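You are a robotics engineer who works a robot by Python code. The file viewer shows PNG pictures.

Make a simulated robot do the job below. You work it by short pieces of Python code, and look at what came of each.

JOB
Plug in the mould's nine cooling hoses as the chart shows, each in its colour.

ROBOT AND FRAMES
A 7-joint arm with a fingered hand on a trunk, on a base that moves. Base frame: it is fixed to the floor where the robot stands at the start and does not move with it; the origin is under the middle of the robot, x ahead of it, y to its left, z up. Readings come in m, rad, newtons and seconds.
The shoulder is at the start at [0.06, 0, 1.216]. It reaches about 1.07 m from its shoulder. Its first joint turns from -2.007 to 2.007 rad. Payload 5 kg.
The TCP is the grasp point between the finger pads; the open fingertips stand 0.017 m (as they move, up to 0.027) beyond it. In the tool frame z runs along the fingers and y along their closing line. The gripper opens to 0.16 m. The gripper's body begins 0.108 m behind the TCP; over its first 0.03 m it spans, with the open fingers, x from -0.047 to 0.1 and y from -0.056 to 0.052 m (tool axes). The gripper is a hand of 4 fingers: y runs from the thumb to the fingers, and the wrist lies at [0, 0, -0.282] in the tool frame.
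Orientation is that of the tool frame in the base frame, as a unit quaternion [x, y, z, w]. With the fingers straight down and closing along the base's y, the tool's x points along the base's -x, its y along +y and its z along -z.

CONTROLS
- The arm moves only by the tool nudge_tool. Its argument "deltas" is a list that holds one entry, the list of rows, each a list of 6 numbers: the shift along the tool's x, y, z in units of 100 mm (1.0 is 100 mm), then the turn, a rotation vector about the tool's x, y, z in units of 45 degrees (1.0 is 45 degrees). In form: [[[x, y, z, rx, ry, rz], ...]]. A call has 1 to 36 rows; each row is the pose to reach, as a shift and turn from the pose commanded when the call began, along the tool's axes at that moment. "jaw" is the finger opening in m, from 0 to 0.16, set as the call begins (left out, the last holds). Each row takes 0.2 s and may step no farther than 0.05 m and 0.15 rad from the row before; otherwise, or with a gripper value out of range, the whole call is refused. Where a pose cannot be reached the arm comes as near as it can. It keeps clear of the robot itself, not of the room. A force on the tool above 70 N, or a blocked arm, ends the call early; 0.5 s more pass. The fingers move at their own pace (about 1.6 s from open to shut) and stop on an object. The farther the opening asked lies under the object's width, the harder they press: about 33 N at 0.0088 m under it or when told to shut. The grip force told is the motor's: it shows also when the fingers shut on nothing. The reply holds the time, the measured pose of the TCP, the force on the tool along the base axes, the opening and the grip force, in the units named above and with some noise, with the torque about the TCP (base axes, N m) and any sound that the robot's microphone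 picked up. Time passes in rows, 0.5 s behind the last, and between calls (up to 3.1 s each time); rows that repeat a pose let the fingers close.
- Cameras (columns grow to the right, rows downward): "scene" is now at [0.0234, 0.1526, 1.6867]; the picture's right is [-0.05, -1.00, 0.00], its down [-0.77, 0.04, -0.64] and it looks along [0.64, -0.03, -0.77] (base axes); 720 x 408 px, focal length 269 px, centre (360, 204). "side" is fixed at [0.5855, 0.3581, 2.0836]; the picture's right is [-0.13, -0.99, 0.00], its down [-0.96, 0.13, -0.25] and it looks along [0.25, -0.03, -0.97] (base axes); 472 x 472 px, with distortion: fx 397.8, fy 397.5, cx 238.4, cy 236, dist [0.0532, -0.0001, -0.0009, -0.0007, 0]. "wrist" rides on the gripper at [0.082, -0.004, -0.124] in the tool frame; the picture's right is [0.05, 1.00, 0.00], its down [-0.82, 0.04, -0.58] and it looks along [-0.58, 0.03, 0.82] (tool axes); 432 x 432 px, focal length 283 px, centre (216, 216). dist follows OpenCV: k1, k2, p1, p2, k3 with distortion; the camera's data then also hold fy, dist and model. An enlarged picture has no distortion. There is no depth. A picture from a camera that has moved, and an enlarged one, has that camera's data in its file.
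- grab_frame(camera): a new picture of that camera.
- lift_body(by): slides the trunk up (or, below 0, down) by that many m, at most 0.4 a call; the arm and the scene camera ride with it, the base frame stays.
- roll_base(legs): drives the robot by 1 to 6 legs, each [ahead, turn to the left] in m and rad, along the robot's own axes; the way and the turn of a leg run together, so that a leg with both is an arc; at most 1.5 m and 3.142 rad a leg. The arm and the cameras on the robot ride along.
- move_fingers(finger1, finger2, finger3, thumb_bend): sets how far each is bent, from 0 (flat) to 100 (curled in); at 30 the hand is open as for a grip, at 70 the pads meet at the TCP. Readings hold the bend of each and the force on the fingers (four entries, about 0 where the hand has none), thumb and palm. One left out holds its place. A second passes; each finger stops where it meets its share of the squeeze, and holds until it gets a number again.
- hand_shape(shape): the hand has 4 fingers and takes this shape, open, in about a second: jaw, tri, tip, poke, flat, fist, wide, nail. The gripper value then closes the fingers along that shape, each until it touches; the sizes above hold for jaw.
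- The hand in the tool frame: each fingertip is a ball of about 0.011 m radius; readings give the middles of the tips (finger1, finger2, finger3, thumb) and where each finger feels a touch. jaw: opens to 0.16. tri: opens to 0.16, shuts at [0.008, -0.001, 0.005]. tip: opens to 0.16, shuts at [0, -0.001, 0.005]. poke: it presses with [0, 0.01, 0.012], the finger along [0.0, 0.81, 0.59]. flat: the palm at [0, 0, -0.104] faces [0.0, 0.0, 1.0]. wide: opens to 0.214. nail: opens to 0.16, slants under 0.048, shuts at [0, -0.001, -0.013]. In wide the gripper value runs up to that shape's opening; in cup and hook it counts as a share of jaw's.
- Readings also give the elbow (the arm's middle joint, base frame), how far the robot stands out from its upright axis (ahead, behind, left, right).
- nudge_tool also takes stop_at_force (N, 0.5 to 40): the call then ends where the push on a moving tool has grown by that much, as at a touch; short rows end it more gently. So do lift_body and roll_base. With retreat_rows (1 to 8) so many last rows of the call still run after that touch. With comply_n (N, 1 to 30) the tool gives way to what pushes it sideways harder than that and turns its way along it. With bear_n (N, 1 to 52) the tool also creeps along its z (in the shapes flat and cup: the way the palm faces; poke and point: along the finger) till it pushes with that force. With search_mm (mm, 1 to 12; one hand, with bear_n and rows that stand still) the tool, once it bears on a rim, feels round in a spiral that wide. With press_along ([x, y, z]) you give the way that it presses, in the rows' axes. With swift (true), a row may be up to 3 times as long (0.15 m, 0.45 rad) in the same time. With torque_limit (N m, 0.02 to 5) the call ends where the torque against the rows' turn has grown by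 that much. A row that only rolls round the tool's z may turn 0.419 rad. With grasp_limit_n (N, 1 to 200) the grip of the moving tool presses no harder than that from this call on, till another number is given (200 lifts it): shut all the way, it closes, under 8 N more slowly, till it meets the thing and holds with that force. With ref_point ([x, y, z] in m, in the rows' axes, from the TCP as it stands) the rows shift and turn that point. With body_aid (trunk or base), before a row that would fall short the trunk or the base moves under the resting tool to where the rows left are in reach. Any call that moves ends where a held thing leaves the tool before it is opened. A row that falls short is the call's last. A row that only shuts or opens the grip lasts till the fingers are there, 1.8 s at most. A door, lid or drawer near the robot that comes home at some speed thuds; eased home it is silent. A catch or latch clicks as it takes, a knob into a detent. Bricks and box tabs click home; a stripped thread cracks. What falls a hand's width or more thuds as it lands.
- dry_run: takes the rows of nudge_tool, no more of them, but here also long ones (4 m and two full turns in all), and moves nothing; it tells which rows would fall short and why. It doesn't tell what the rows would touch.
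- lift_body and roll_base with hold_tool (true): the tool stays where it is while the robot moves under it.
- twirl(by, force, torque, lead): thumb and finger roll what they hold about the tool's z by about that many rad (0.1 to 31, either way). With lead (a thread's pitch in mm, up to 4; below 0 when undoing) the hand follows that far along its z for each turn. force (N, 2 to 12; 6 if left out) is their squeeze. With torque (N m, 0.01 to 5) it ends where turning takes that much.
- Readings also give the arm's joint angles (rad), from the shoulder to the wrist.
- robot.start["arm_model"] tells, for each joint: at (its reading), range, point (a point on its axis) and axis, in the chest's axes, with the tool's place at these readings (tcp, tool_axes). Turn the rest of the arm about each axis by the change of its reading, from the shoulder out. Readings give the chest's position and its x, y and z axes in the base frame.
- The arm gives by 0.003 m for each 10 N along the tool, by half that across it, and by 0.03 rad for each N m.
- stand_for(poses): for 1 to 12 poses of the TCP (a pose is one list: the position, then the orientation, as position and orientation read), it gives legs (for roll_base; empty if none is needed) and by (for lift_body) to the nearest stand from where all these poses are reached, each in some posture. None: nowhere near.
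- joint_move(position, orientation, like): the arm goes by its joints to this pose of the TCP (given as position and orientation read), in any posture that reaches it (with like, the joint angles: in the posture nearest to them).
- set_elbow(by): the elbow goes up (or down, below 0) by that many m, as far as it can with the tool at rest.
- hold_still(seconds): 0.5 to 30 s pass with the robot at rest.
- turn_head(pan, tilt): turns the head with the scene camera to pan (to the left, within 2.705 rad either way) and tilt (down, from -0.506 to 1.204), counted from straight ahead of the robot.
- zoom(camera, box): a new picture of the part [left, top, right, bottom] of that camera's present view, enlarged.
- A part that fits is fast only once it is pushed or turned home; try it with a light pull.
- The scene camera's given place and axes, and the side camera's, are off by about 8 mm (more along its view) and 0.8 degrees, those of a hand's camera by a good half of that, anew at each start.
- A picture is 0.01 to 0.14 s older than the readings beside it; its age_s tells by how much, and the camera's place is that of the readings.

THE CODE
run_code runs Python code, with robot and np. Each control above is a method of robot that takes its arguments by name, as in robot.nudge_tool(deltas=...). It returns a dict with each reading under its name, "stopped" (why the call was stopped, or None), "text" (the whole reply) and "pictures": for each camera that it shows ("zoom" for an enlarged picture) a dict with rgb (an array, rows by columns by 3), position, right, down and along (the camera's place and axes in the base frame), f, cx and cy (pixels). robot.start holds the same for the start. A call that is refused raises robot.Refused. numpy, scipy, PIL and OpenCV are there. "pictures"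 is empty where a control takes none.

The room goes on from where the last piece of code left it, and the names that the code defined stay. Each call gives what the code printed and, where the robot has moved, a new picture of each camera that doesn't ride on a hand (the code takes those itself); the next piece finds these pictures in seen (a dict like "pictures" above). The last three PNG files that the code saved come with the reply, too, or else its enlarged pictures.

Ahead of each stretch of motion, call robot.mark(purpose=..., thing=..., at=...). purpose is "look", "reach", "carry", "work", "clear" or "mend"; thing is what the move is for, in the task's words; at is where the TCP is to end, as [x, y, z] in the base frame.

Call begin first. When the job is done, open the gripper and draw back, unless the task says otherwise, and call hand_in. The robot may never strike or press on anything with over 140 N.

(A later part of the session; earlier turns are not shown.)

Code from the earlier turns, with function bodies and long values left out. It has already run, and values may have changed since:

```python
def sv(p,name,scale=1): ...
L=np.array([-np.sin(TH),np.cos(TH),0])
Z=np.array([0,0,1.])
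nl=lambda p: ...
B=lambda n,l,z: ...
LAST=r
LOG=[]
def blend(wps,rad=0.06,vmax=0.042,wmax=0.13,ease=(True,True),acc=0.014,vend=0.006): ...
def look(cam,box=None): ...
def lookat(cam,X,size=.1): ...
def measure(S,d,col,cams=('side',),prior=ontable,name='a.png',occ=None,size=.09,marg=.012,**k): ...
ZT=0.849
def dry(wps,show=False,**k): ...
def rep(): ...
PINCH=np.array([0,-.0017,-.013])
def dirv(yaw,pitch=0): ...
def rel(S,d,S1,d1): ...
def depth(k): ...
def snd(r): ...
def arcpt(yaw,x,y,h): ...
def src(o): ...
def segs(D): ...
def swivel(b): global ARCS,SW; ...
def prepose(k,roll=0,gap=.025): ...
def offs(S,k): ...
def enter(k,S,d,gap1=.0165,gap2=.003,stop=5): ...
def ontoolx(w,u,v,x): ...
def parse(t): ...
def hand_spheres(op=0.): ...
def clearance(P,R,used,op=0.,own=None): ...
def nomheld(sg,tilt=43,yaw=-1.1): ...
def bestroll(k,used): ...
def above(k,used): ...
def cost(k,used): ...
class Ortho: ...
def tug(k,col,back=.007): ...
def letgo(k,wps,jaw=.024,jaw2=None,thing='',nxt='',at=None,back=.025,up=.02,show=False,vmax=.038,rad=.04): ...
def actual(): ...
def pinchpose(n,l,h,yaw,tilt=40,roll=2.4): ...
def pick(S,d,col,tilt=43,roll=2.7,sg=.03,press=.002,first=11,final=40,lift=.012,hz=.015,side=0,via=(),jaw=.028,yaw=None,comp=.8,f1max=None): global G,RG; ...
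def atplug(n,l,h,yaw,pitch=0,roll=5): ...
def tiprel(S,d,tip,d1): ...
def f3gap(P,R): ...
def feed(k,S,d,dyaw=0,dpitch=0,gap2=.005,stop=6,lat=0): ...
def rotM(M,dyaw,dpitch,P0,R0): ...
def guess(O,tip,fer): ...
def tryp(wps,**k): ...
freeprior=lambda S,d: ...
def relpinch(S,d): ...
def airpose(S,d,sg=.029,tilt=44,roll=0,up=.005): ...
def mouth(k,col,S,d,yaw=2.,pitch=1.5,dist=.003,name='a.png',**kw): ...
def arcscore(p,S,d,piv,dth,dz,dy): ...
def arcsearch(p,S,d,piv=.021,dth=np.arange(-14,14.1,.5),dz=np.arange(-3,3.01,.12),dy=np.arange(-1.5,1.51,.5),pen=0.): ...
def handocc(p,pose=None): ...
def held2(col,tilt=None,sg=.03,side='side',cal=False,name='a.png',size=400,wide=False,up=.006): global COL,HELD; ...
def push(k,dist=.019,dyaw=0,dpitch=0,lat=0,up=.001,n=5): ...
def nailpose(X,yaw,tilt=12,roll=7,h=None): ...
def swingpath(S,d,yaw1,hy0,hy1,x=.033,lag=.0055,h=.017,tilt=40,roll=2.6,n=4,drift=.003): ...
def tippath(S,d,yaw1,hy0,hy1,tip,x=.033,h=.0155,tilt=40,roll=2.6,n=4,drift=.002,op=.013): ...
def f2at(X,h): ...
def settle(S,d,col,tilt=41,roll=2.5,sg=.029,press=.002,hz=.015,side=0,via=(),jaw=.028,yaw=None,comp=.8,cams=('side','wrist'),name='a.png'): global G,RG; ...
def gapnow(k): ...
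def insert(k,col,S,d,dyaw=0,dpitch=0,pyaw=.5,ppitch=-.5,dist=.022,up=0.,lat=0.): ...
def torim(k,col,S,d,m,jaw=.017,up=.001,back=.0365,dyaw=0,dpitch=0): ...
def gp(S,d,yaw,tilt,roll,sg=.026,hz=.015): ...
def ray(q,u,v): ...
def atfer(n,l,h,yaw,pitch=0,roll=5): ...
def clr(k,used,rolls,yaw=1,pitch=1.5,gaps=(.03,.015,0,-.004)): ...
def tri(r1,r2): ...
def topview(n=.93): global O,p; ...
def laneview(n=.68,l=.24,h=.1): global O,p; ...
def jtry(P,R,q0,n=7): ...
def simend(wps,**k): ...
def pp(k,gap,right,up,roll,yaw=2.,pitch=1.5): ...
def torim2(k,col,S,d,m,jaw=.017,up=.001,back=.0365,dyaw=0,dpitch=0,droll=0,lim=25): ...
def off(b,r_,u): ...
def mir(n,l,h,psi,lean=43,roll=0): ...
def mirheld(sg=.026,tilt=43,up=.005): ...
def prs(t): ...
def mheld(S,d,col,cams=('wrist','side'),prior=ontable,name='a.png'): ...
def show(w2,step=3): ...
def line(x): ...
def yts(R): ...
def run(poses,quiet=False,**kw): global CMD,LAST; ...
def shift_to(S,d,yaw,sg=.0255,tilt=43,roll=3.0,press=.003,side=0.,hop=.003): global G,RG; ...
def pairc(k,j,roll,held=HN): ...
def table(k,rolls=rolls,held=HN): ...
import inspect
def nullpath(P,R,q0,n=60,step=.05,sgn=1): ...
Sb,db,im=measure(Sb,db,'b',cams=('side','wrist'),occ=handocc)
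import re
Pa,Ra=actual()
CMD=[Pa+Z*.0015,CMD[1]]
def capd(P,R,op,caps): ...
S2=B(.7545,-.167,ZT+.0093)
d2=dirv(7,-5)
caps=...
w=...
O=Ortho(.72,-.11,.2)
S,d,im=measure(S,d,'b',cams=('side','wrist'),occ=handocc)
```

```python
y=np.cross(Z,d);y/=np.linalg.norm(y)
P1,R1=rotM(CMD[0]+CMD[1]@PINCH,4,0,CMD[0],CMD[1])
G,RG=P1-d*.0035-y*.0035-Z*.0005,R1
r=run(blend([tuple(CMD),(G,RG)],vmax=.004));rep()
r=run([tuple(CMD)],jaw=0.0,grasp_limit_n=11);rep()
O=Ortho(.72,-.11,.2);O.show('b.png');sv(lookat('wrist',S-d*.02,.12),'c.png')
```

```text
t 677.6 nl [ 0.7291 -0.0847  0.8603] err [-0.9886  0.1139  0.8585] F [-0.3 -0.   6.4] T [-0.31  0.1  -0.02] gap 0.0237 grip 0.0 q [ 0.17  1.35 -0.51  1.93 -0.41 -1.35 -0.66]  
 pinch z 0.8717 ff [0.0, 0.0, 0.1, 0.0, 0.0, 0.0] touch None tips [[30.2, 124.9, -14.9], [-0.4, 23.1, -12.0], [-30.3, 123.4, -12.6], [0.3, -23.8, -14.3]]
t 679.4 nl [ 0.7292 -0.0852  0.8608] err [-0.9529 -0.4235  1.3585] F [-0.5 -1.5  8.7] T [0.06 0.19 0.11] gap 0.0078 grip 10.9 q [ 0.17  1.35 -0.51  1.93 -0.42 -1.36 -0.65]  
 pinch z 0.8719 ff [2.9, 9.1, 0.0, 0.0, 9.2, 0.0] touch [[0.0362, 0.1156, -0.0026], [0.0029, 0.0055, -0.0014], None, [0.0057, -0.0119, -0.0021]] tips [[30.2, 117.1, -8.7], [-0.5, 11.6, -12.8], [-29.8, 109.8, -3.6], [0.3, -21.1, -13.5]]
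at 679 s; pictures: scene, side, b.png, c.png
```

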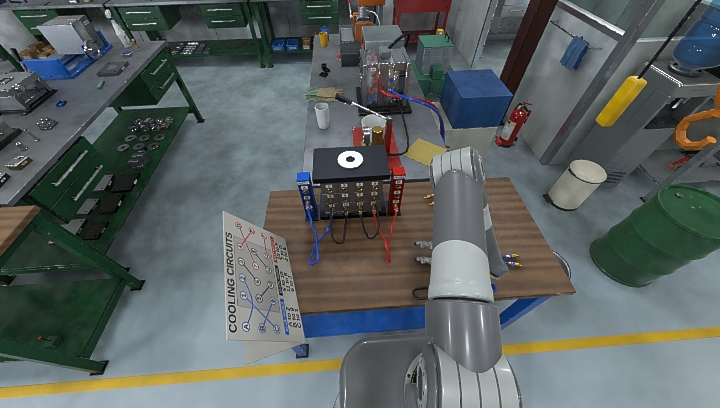

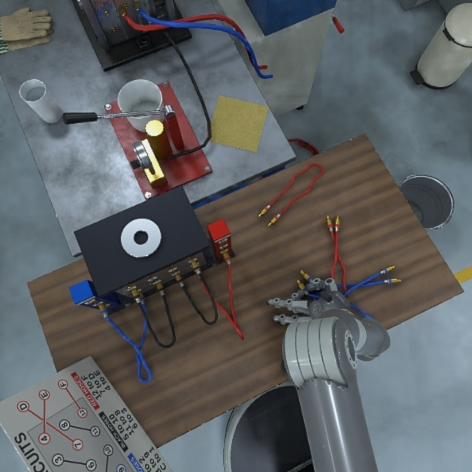

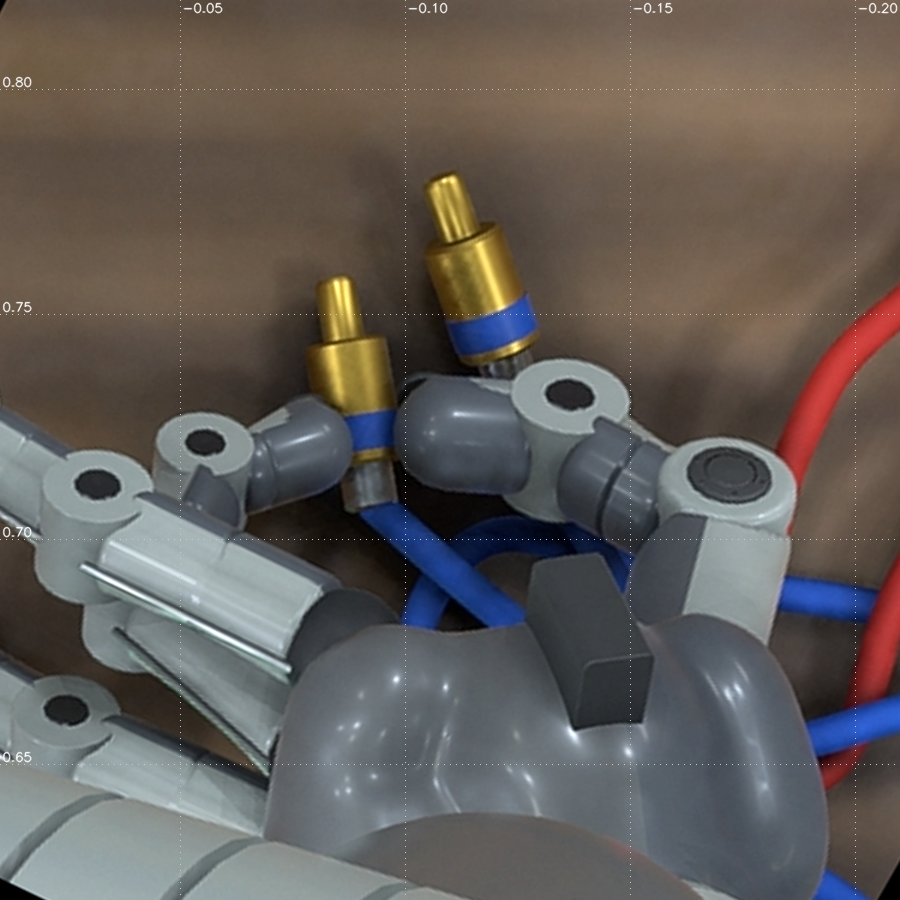

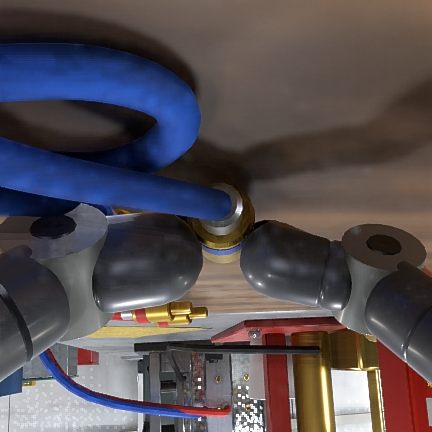

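```python
pin=CMD[0]+CMD[1]@PINCH;print(nl(pin),yts(CMD[1]))
G,RG=pinchpose(.768,-.028,.0185,42,43,3)
robot.mark(purpose='carry',thing='blue hose C-1, first plug (clear of its neighbour)',at=G.tolist())
w=[(CMD[0]+Z*.011,CMD[1]),pinchpose(.735,-.066,.034,18,43,3),pinchpose(.762,-.035,.028,39,43,3),(G,RG)]
r=run(dry(w,rad=.008,vmax=.018,wmax=.1),stop_at_force=None) if False else run(dry(w,rad=.008,vmax=.018,wmax=.1));rep()
O=Ortho(.74,-.07,.25);O.show('b.png');sv(look('wrist'),'c.png',2)
```

```text
[ 0.7217 -0.0886  0.8687] (np.float64(6.0), np.float64(43.0), np.float64(3.0))
t 681.5 nl [ 0.7726 -0.0235  0.8646] err [-0.009  -3.5412  6.3794] F [ 6.1 -5.6 20.2] T [1.1  1.64 0.11] gap 0.007 grip 11.1 q [ 0.14  1.43 -0.6   1.56 -0.91 -1.51 -0.51]  
 pinch z 0.8730 ff [19.4, 10.1, 0.2, 0.0, 10.6, 0.1] touch [[0.0357, 0.1049, 0.0082], [0.0042, 0.0066, -0.0016], None, [0.0056, -0.0114, -0.0021]] tips [[29.7, 100.0, 0.9], [0.1, 12.8, -11.0], [-29.7, 94.6, 5.3], [-0.6, -20.4, -13.1]]
at 682 s; pictures: scene, side, b.png, c.png
```

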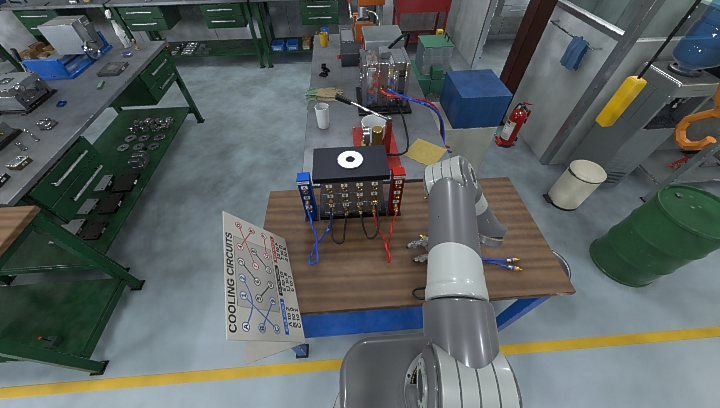

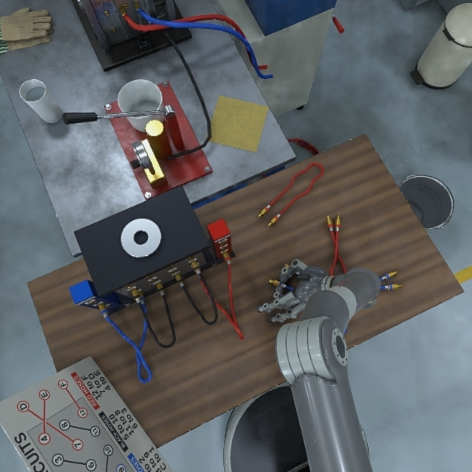

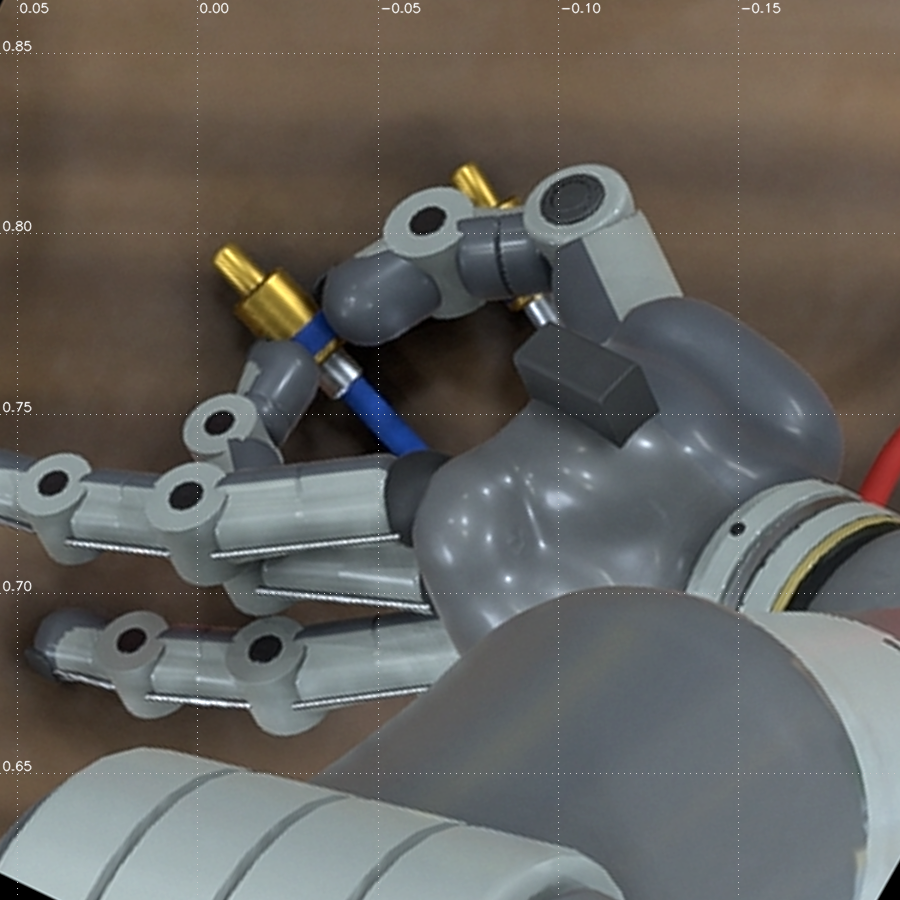

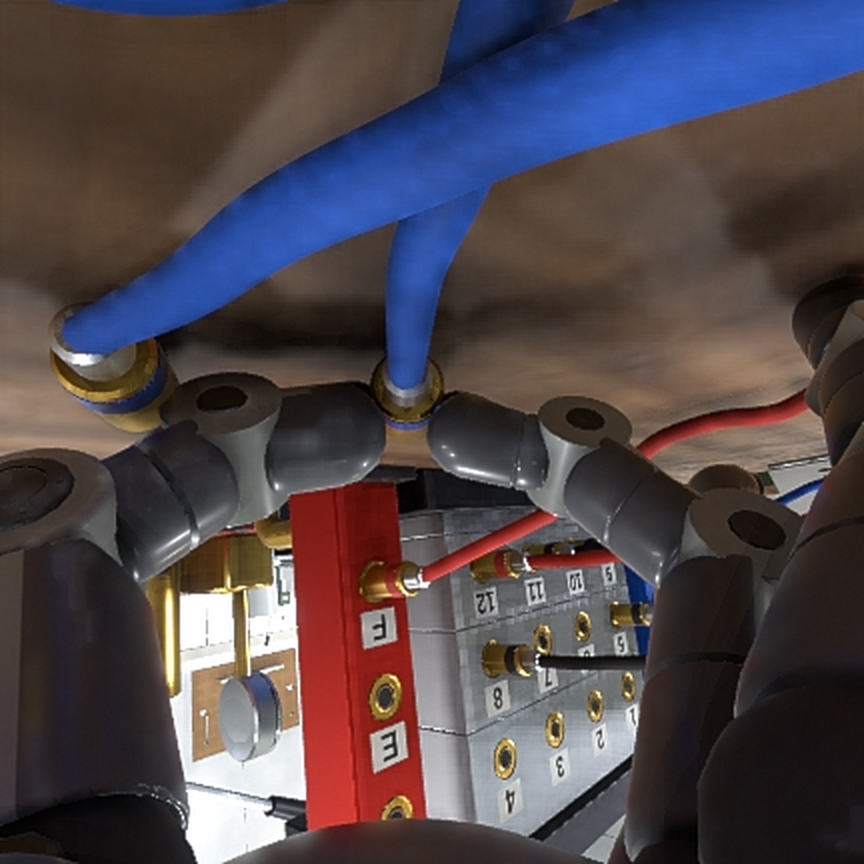

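```python
r=run([tuple(CMD)]*3,jaw=.028);rep();swivel(False)
O=Ortho(.76,-.05,.2);O.show('b.png');sv(look('wrist'),'c.png',2)
S,d=B(.783,-.021,ZT+.0093),dirv(42,0)
S,d,im=measure(S,d,'b',cams=('side','wrist'),occ=handocc);relpinch(S,d)
```

```text
t 683.6 nl [ 0.7711 -0.0206  0.857 ] err [-1.4856 -0.6431 -1.2206] F [ 0.  -0.3  0.1] T [0.03 0.03 0.05] gap 0.0311 grip 0.2 q [ 0.13  1.44 -0.59  1.6  -0.85 -1.49 -0.6 ]  
 pinch z 0.8669 ff [0.4, 0.0, 0.0, 0.0, 0.1, 0.1] touch [[0.0364, 0.1243, -0.0083], None, None, None] tips [[31.0, 124.7, -14.9], [0.4, 25.5, -11.7], [-30.3, 121.9, -12.0], [-0.1, -30.5, -14.0]]
plug [ 0.7888 -0.0192  0.8594] (33.4, 0.4) 537
pinch back 23.8 left 3.9 up 7.5 | tilt 41.0 yaw -10.3
at 684 s; pictures: scene, side, b.png, c.png, a.png
```

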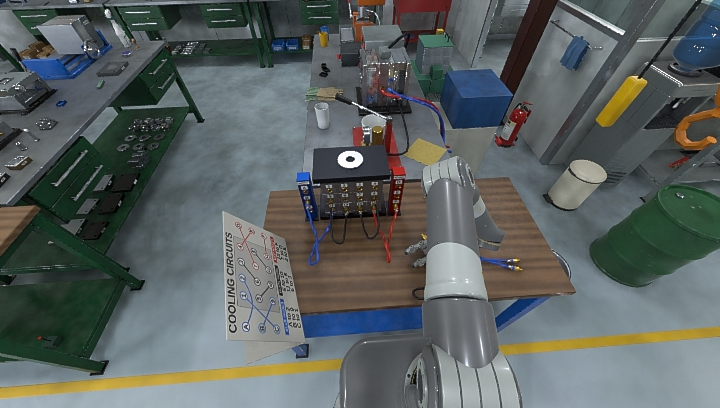

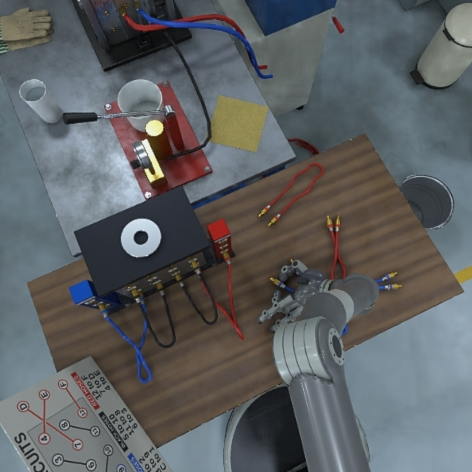

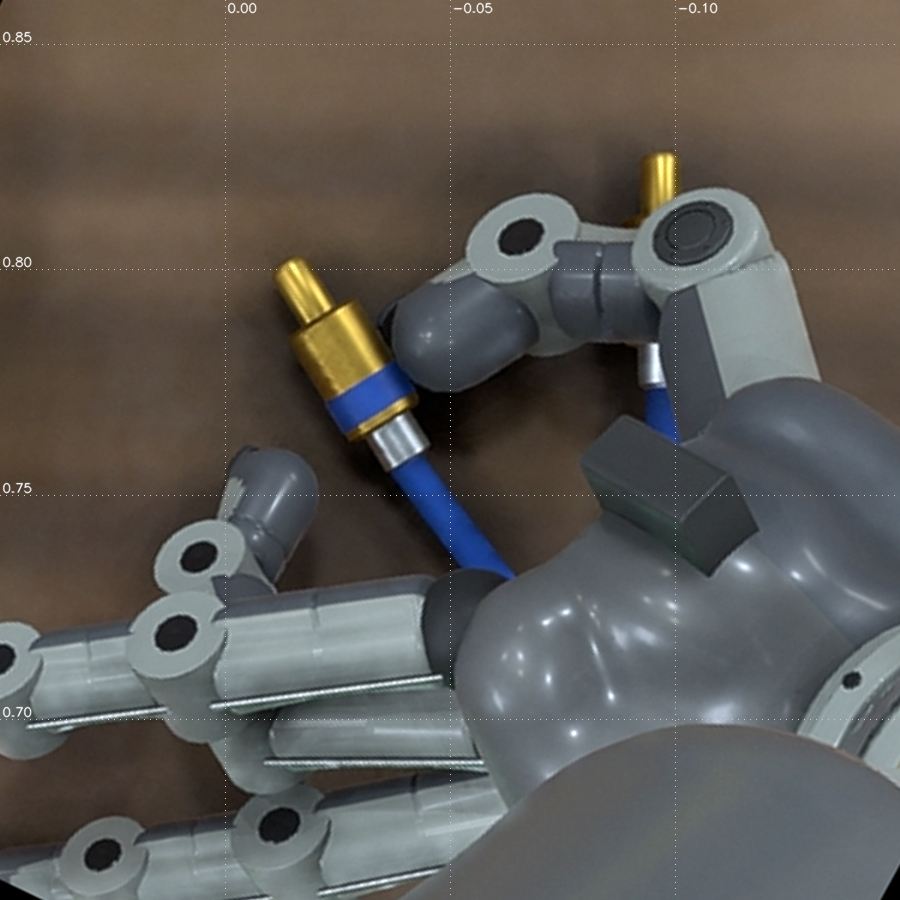

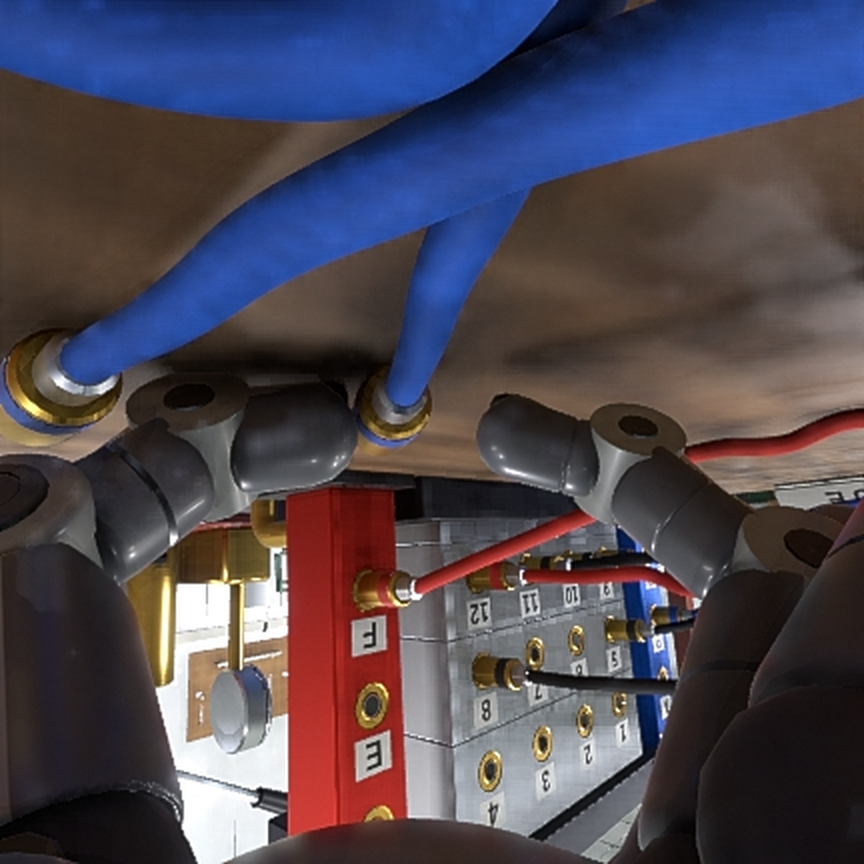

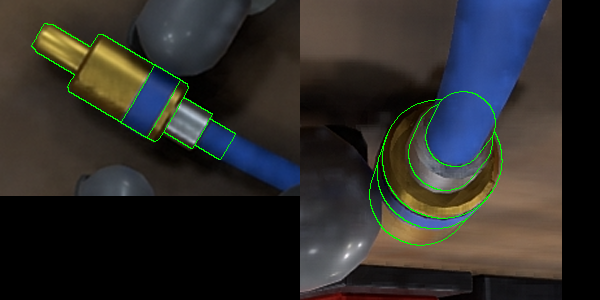

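```python
robot.mark(purpose='reach',thing='blue hose C-1, first plug',at=gp(S,d,34,43,3)[0].tolist())
r=shift_to(S,d,34.0,side=0.0)
S,d,im=measure(S,d,'b',cams=('side','wrist'),occ=handocc);relpinch(S,d)
sv(look('wrist'),'c.png',2)
```

```text
t 685.8 nl [ 0.7752 -0.0254  0.8559] err [ 1.1222 -0.946   2.9794] F [1.5 1.7 7.7] T [0.01 0.08 0.02] gap 0.0281 grip 0.0 q [ 0.12  1.44 -0.57  1.65 -0.74 -1.45 -0.6 ]  
 pinch z 0.8641 ff [1.7, 0.0, 0.1, 0.1, 6.3, 0.0] touch [[0.0372, 0.1252, -0.0092], None, None, [0.0073, -0.0262, -0.0027]] tips [[30.4, 126.1, -16.2], [0.4, 25.5, -11.7], [-30.1, 119.0, -10.4], [0.1, -26.5, -14.6]]
plug [ 0.7909 -0.0229  0.8587] (31.8, 1.0) 403
pinch back 23.3 left 3.3 up 6.2 | tilt 41.7 yaw -3.7
at 686 s; pictures: scene, side, a.png, c.png
```

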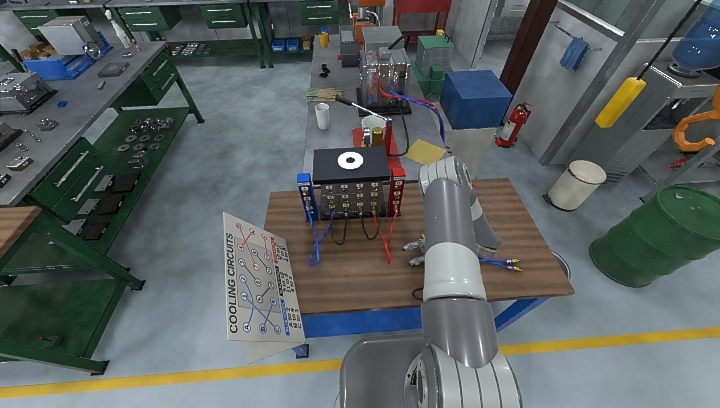

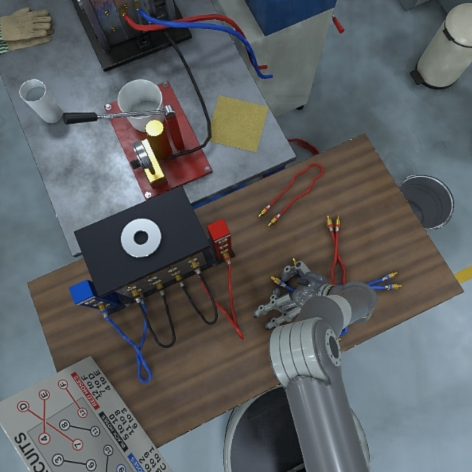

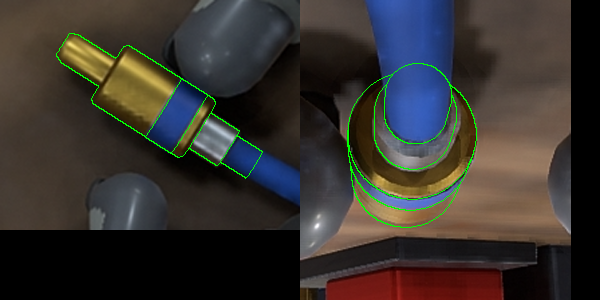

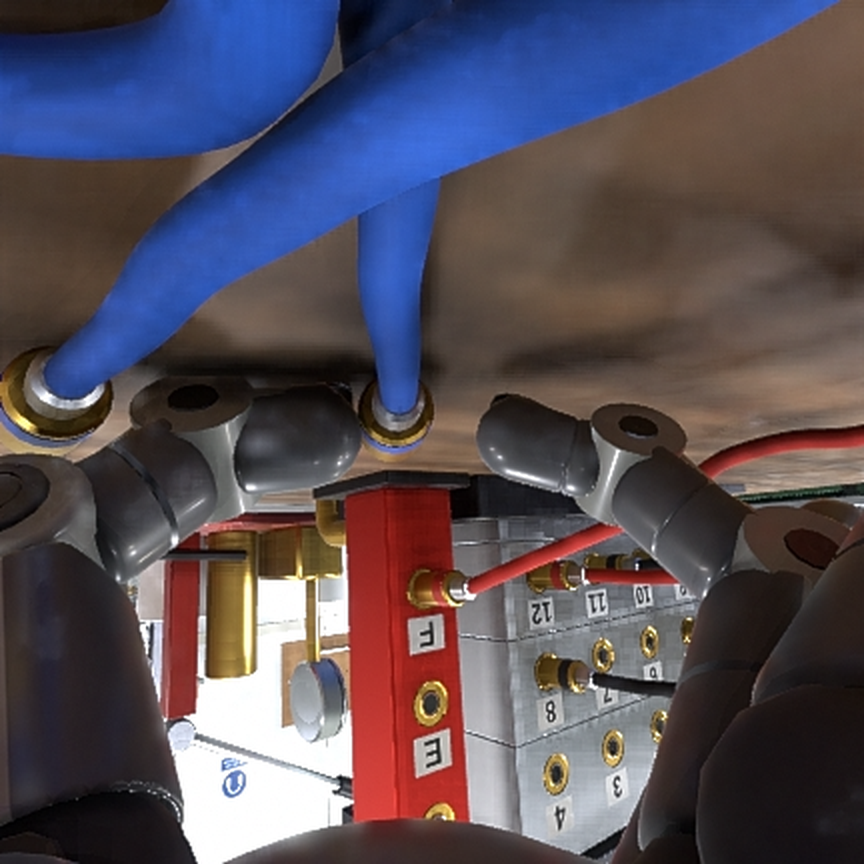

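```python
r=run([(CMD[0]-d*.001-Z*.001,CMD[1])],quiet=True);G,RG=CMD[0].copy(),CMD[1].copy()
r=run([tuple(CMD)],jaw=0.0,grasp_limit_n=11);rep()
if .007<r['finger_gap']<.017:
    r=run(blend([tuple(CMD),(G+Z*.012,RG)],vmax=.008));rep()
sv(look('wrist'),'c.png',2)
```

```text
t 688.2 nl [ 0.7724 -0.026   0.8553] err [-0.8696 -1.0724  3.3963] F [-2.3  2.2 12.2] T [ 0.55  0.75 -0.05] gap 0.0114 grip 10.6 q [ 0.13  1.44 -0.57  1.64 -0.77 -1.45 -0.56]  
 pinch z 0.8645 ff [7.9, 8.8, 0.0, 0.1, 12.0, 0.0] touch [[0.0352, 0.1185, -0.0051], [0.0005, 0.0062, -0.0078], None, [0.0026, -0.0134, -0.0065]] tips [[29.5, 119.6, -11.2], [-0.6, 13.9, -11.6], [-29.3, 108.1, -2.0], [0.3, -19.4, -14.8]]
t 689.1 nl [ 0.7742 -0.0254  0.8636] err [ 0.9278 -0.3947 -0.3037] F [-1.5  1.   1.8] T [0.23 0.25 0.01] gap 0.007 grip 10.9 q [ 0.12  1.42 -0.58  1.66 -0.76 -1.45 -0.58]  
 pinch z 0.8730 ff [3.0, 9.4, 0.1, 0.1, 9.5, 0.0] touch [[0.0371, 0.11, 0.0017], [0.0002, 0.0059, -0.0049], None, [0.0008, -0.0106, -0.0038]] tips [[30.0, 112.8, -5.2], [-0.1, 12.7, -10.3], [-30.3, 95.8, 4.0], [0.1, -18.8, -13.9]]
at 689 s; pictures: scene, side, c.png
```

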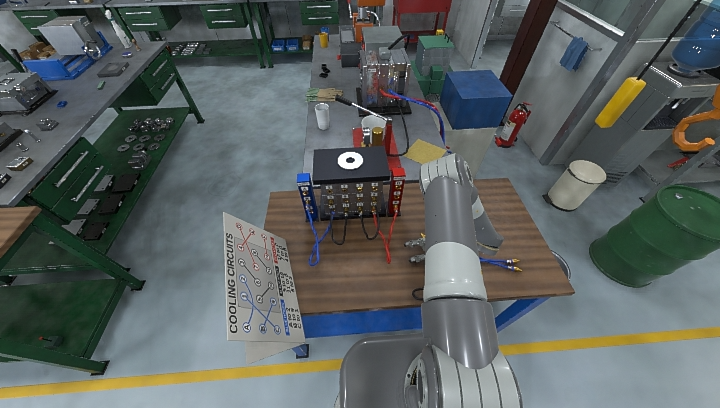

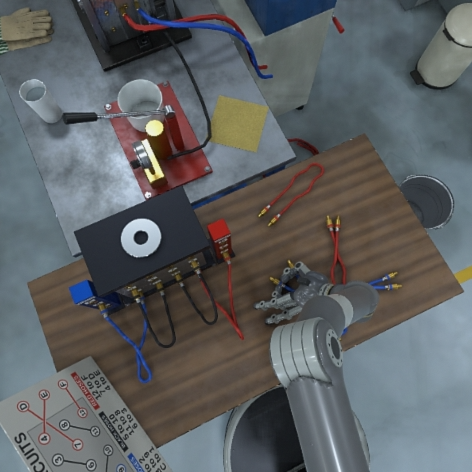

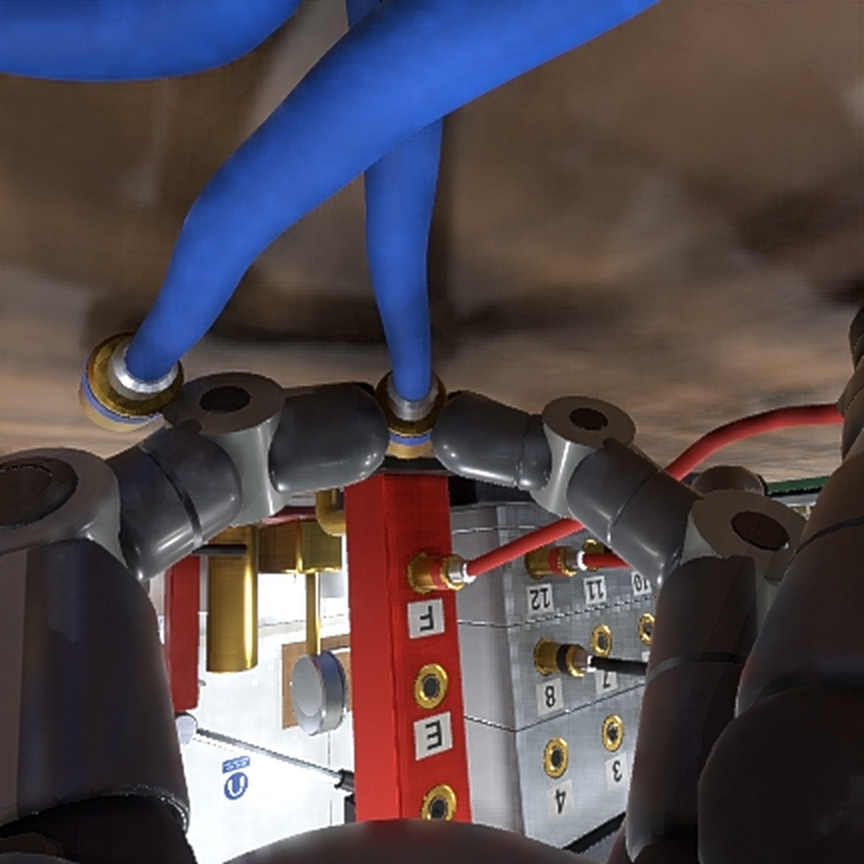

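```python
S,d,im=held2('b',tilt=41,sg=.025,wide=True)
sv(lookat('scene',B(.68,-.13,ZT),.4),'b.png');O=Ortho(.70,-.13,.4);O.show('c.png')
print(LAST['text'])
for t in LOG:
    if "heard: snap" in t or 'snap' in t:
        m=re.search(r'finger_gap: (.*?)\n.*fingertips: (.*?)\n',t,re.S);print(m[1],m[2],re.search(r'touch: (.*?)\n',t)[1] if 'touch: ' in t else '')
```

```text
plug [ 0.7889 -0.0179  0.8661] (32.1, 3.1) (41.1, 1.5, -1.9, 0.0, 'alt', 28.8) (43.5, 0.5, -0.2, 0.8) | back 24.4 up 7.5, y -1.5, tilt 39.4 yaw -3.3
time: 689.1
position: [0.7441, 0.2151, 0.8636]
orientation: [-0.402, 0.838, 0.21, 0.304]
force: [-1.7, 0.5, 1.8]
wrist_torque: [0.14, 0.31, 0.01]
finger_gap: 0.007
grasp_force: 10.9
shape: nail
bend: [12.0, 73.0, 26.0, 57.0]
finger forces: [3.0, 9.4, 0.1, 0.1, 9.5, 0.0]
fingertips: [[0.03, 0.1128, -0.0052], [-0.0001, 0.0127, -0.0103], [-0.0303, 0.0958, 0.004], [0.0001, -0.0188, -0.0139]]
touch: [[0.0371, 0.11, 0.0017], [0.0002, 0.0059, -0.0049], -, [0.0008, -0.0106, -0.0038]]
joint angles: [0.119, 1.415, -0.578, 1.665, -0.763, -1.45, -0.583]
elbow: [0.5584, 0.2458, 1.3946]
joints allow a turn about the tool's z of: [3.84, -3.142]
trunk travel left (down, up): [-0.977, 0.013]
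robot x, y, heading: [0.1154, 0.1833, 0.3]
stands out: [0.648, 0.302, 0.345, 0.353]
chest position: [0.1146, 0.1846, 1.3674]
chest axes: [[0.9553, 0.2957, 0.0], [-0.2957, 0.9553, 0.0], [0.0, 0.0, 1.0]]
head pan, tilt: [-0.051, 0.876]
0.1139 [[0.0293, 0.1071, -0.0003], [-0.0003, 0.0124, -0.0116], [-0.03, 0.1248, -0.0144], [0.0, -0.017, -0.0151]] [-, [-0.0052, 0.0055, -0.0065], -, [-0.0062, -0.0095, -0.007]]
0.1312 [[0.0304, 0.1237, -0.0155], [-0.0005, 0.0142, -0.0118], [-0.0301, 0.1252, -0.0172], [0.0005, -0.019, -0.0138]] [-, [0.0005, 0.007, -0.0022], -, [0.0024, -0.0096, -0.0017]]
0.1339 [[0.0298, 0.1255, -0.0156], [-0.0002, 0.0126, -0.0105], [-0.0299, 0.1261, -0.0158], [-0.0006, -0.0202, -0.0128]] [-, [-0.002, 0.005, -0.0022], -, [-0.0031, -0.0124, -0.0017]]
0.1316 [[0.03, 0.1262, -0.0164], [-0.0007, 0.015, -0.0109], [-0.0297, 0.1267, -0.0173], [0.0005, -0.0178, -0.0129]] [-, [0.0033, 0.0092, -0.0021], [-0.0372, 0.1255, -0.0121], [0.0008, -0.0078, -0.0018]]
0.1185 [[0.0301, 0.1107, -0.003], [0.0003, 0.011, -0.0155], [-0.0304, 0.1062, -0.0007], [0.0001, -0.0193, -0.013]] [-, [-0.0056, 0.0032, -0.0076], [-0.0367, 0.1066, 0.0044], [-0.0054, -0.0101, -0.0055]]
0.12 [[0.0303, 0.1138, -0.0063], [0.0002, 0.0165, -0.0113], [-0.0297, 0.1278, -0.0181], [0.0002, -0.0176, -0.0154]] [-, [-0.0006, 0.009, -0.0048], [-0.0371, 0.1271, -0.0121], [-0.0011, -0.0078, -0.0042]]
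0.1011 [[0.0307, 0.094, 0.0049], [-0.0005, 0.016, -0.0119], [-0.0296, 0.123, -0.013], [0.0003, -0.0169, -0.0133]] [-, [-0.0048, 0.0092, -0.0047], -, [-0.0061, -0.0085, -0.0023]]
0.1336 [[0.0302, 0.1268, -0.0176], [-0.0003, 0.0153, -0.0108], [-0.0304, 0.1274, -0.0167], [0.0002, -0.019, -0.014]] [-, [-0.0005, 0.0072, -0.0037], [-0.0368, 0.1264, -0.0104], [-0.0017, -0.0106, -0.0032]]
at 689 s; pictures: a.png, b.png, c.png
```

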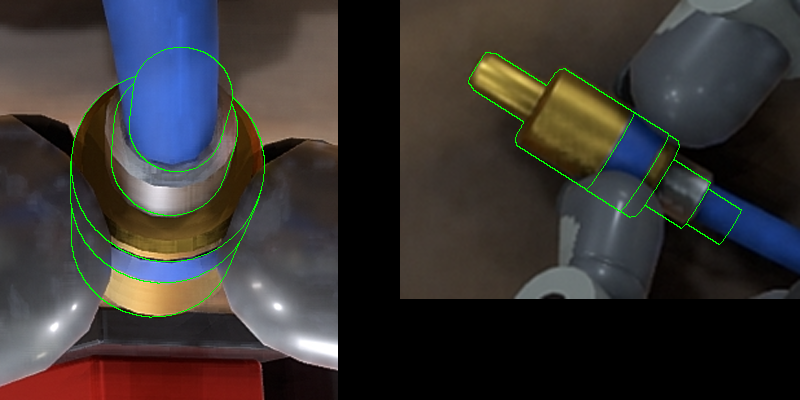

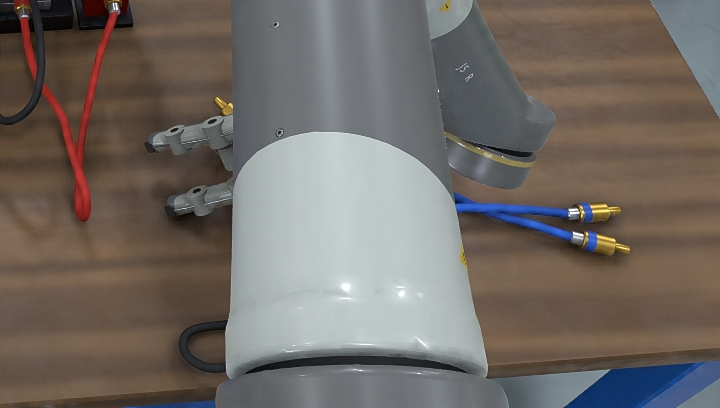

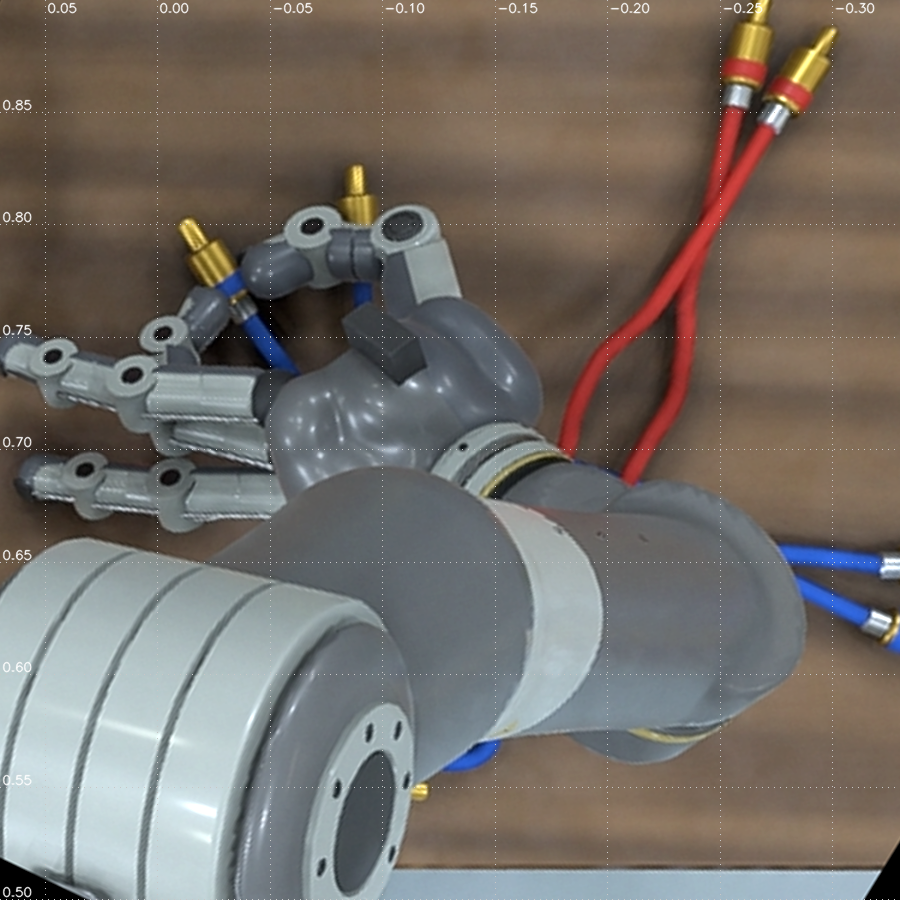

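```python
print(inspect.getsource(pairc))
for k in ['C','E','7','D','6','3','4','1','2','A']: table(k)
```

```text
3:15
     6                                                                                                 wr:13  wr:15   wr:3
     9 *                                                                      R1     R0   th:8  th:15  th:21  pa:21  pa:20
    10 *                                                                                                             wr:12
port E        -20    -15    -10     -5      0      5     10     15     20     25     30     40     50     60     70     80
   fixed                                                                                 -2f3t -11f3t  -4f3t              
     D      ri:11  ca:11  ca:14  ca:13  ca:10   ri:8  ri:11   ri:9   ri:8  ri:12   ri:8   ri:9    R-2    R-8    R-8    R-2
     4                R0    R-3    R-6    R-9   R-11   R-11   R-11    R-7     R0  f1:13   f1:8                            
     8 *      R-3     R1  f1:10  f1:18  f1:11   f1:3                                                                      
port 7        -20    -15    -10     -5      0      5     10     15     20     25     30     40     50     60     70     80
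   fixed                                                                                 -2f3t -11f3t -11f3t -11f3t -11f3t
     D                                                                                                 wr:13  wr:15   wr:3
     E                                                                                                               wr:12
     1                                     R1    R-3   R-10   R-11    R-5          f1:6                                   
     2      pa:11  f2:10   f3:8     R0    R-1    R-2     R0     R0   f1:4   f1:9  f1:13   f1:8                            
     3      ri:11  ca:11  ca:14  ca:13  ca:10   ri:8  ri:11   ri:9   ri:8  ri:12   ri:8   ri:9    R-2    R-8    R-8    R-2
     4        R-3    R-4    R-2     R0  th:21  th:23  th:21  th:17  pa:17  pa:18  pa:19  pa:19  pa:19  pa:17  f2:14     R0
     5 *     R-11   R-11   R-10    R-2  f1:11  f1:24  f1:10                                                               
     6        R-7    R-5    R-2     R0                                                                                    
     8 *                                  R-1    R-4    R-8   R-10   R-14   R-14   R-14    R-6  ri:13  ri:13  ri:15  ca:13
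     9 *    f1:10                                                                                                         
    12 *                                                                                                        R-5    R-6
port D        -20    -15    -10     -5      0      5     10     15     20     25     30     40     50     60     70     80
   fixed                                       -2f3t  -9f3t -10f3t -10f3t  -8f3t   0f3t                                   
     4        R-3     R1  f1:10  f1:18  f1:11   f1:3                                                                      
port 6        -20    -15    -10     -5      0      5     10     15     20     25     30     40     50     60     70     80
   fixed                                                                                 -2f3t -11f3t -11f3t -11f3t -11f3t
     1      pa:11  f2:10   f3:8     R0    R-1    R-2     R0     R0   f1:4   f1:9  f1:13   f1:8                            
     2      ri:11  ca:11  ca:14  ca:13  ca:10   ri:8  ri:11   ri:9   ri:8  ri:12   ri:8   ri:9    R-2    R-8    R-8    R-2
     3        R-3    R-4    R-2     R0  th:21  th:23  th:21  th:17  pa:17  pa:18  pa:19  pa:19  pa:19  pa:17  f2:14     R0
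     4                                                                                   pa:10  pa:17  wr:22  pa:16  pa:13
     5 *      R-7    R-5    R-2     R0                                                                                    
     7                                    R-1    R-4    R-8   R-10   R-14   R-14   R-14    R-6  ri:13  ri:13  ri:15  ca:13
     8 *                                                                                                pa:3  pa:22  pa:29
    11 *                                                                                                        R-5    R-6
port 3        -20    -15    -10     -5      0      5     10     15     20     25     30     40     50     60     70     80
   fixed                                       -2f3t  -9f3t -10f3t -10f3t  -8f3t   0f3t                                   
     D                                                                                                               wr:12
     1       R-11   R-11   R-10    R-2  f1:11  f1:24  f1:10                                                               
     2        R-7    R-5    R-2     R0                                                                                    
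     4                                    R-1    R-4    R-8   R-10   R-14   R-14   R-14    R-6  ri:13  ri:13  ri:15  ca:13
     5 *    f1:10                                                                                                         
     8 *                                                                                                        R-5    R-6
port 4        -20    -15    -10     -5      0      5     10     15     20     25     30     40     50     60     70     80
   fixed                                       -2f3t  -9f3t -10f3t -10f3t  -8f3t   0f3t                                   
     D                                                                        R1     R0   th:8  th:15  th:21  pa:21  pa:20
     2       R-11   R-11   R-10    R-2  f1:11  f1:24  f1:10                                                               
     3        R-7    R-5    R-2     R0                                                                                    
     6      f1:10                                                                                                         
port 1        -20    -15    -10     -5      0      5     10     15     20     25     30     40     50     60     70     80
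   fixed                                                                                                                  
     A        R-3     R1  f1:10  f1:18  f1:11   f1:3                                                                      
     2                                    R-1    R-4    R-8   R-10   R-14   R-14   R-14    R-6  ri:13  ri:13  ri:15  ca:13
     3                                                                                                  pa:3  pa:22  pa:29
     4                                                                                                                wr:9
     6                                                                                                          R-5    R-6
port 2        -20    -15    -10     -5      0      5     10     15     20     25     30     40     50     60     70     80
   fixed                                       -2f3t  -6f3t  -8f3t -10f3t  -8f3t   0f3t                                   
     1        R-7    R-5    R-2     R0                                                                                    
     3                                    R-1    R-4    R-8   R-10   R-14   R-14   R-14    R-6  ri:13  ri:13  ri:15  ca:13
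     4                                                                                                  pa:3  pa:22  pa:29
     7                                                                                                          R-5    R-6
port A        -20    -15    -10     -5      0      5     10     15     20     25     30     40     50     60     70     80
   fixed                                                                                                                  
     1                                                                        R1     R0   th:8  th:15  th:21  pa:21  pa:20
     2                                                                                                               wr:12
at 689 s; pictures: none, as the robot has not moved
```

```python
pa=lookat('side',B(.78,.47,ZT+.05),.42);pb=lookat('scene',B(.78,.47,ZT+.05),.42);sv(pa,'a.png',2);sv(pb,'b.png',1.5)
print(pa['rgb'].shape,pb['rgb'].shape)
```

```text
(472, 472, 3) (408, 720, 3)
at 689 s; pictures: a.png, b.png
```

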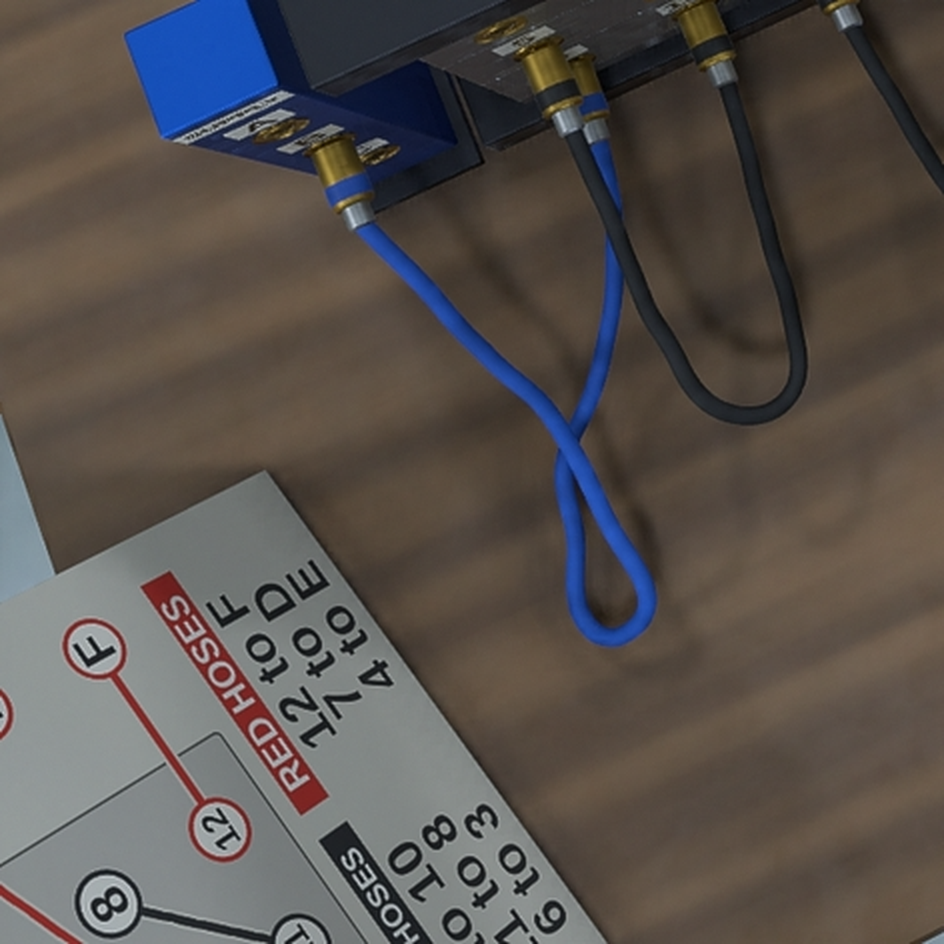

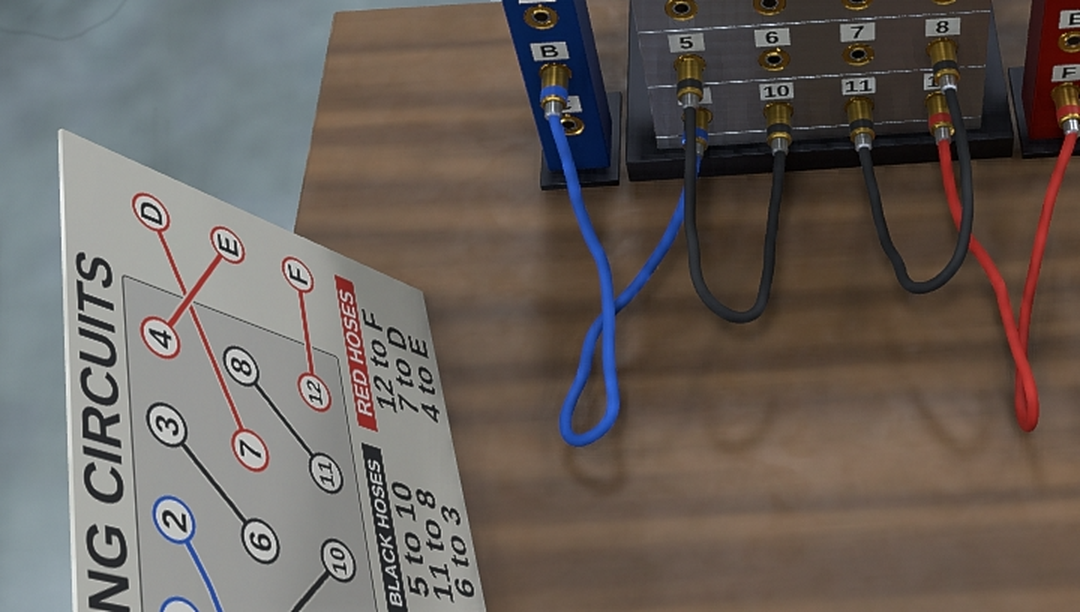

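```python
def dens(pts,n=200):
    from scipy.interpolate import splprep,splev
    pts=np.array(pts,float);t,_=splprep(pts.T,s=0,k=min(3,len(pts)-1));return np.array(splev(np.linspace(0,1,n),t)).T
def tricurve(pa,A,pb,Bp,n=15):
    A=dens(A,60);Bp=dens(Bp,300);ra=[ray(pa,*x) for x in A];rb=[ray(pb,*x) for x in Bp]
    D=np.array([[abs((a[0]-b[0])@np.cross(a[1],b[1]))/np.linalg.norm(np.cross(a[1],b[1])) for b in rb] for a in ra])
    D=D+((np.arange(60)[:,None]/59-np.arange(300)[None]/299))**2*.03
    C=D.copy();K=np.zeros(D.shape,int)
    for i in range(1,60):
        for j in range(300):
            lo=max(0,j-14);k=lo+C[i-1,lo:j+1].argmin();C[i,j]+=C[i-1,k];K[i,j]=k
    j=C[-1].argmin();out=[]
    for i in range(59,-1,-1): out.append(tri(ra[i],rb[j]));j=K[i,j]
    out=out[::-1];return np.array([o[0] for o in out]),np.array([o[1] for o in out])
A=np.array([(362,226),(415,278),(470,343),(530,392),(572,450),(610,515),(643,580),(640,622),(608,637),(580,610),(574,545),(566,475),(583,415),(606,350),(614,270),(612,200),(600,142)])/2
Bp=np.array([(555,115),(568,165),(584,220),(602,265),(607,315),(609,365),(612,405),(602,430),(580,440),(566,420),(578,380),(595,335),(620,302),(652,262),(678,215),(692,180),(700,155)])/1.5
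HB,e=tricurve(pa,A,pb,Bp)
for x,e_ in list(zip(HB,e))[::3]: print((nl(x)-[0,0,ZT]).round(3),round(e_*1e3,1))
print('len',np.linalg.norm(np.diff(HB,axis=0),axis=1).sum())
for a,b in [((266,471),(423,291)),((95,649),(297,274)),((219,829),(313,391)),((107,904),(240,365))]:
    X,e_=tri(ray(pa,a[0]/2,a[1]/2),ray(pb,b[0]/1.5,b[1]/1.5));print((nl(X)-[0,0,ZT]).round(3),round(e_*1e3,1))
```

```text
[0.885 0.453 0.127] 1.3
[0.867 0.447 0.113] 0.1
[0.846 0.443 0.105] 0.0
[0.825 0.437 0.098] 0.3
[0.806 0.429 0.085] 0.2
[0.785 0.423 0.076] 0.2
[0.764 0.423 0.056] 0.1
[0.742 0.424 0.037] 0.1
[0.719 0.422 0.031] 0.0
[0.696 0.424 0.036] 0.1
[0.691 0.446 0.026] 0.2
[0.713 0.455 0.014] 0.1
[0.734 0.442 0.037] 0.0
[0.757 0.44  0.025] 0.1
[0.775 0.425 0.039] 0.1
[0.79  0.406 0.05 ] 0.0
[0.806 0.39  0.059] 0.1
[0.826 0.379 0.062] 0.0
[0.847 0.37  0.066] 0.0
[0.871 0.364 0.058] 0.0
len 0.5444840875540149
[0.824 0.563 0.01 ] 0.5
[0.776 0.615 0.117] 0.3
[0.689 0.593 0.116] 0.3
[0.682 0.621 0.166] 0.2
at 689 s; pictures: none, as the robot has not moved
```

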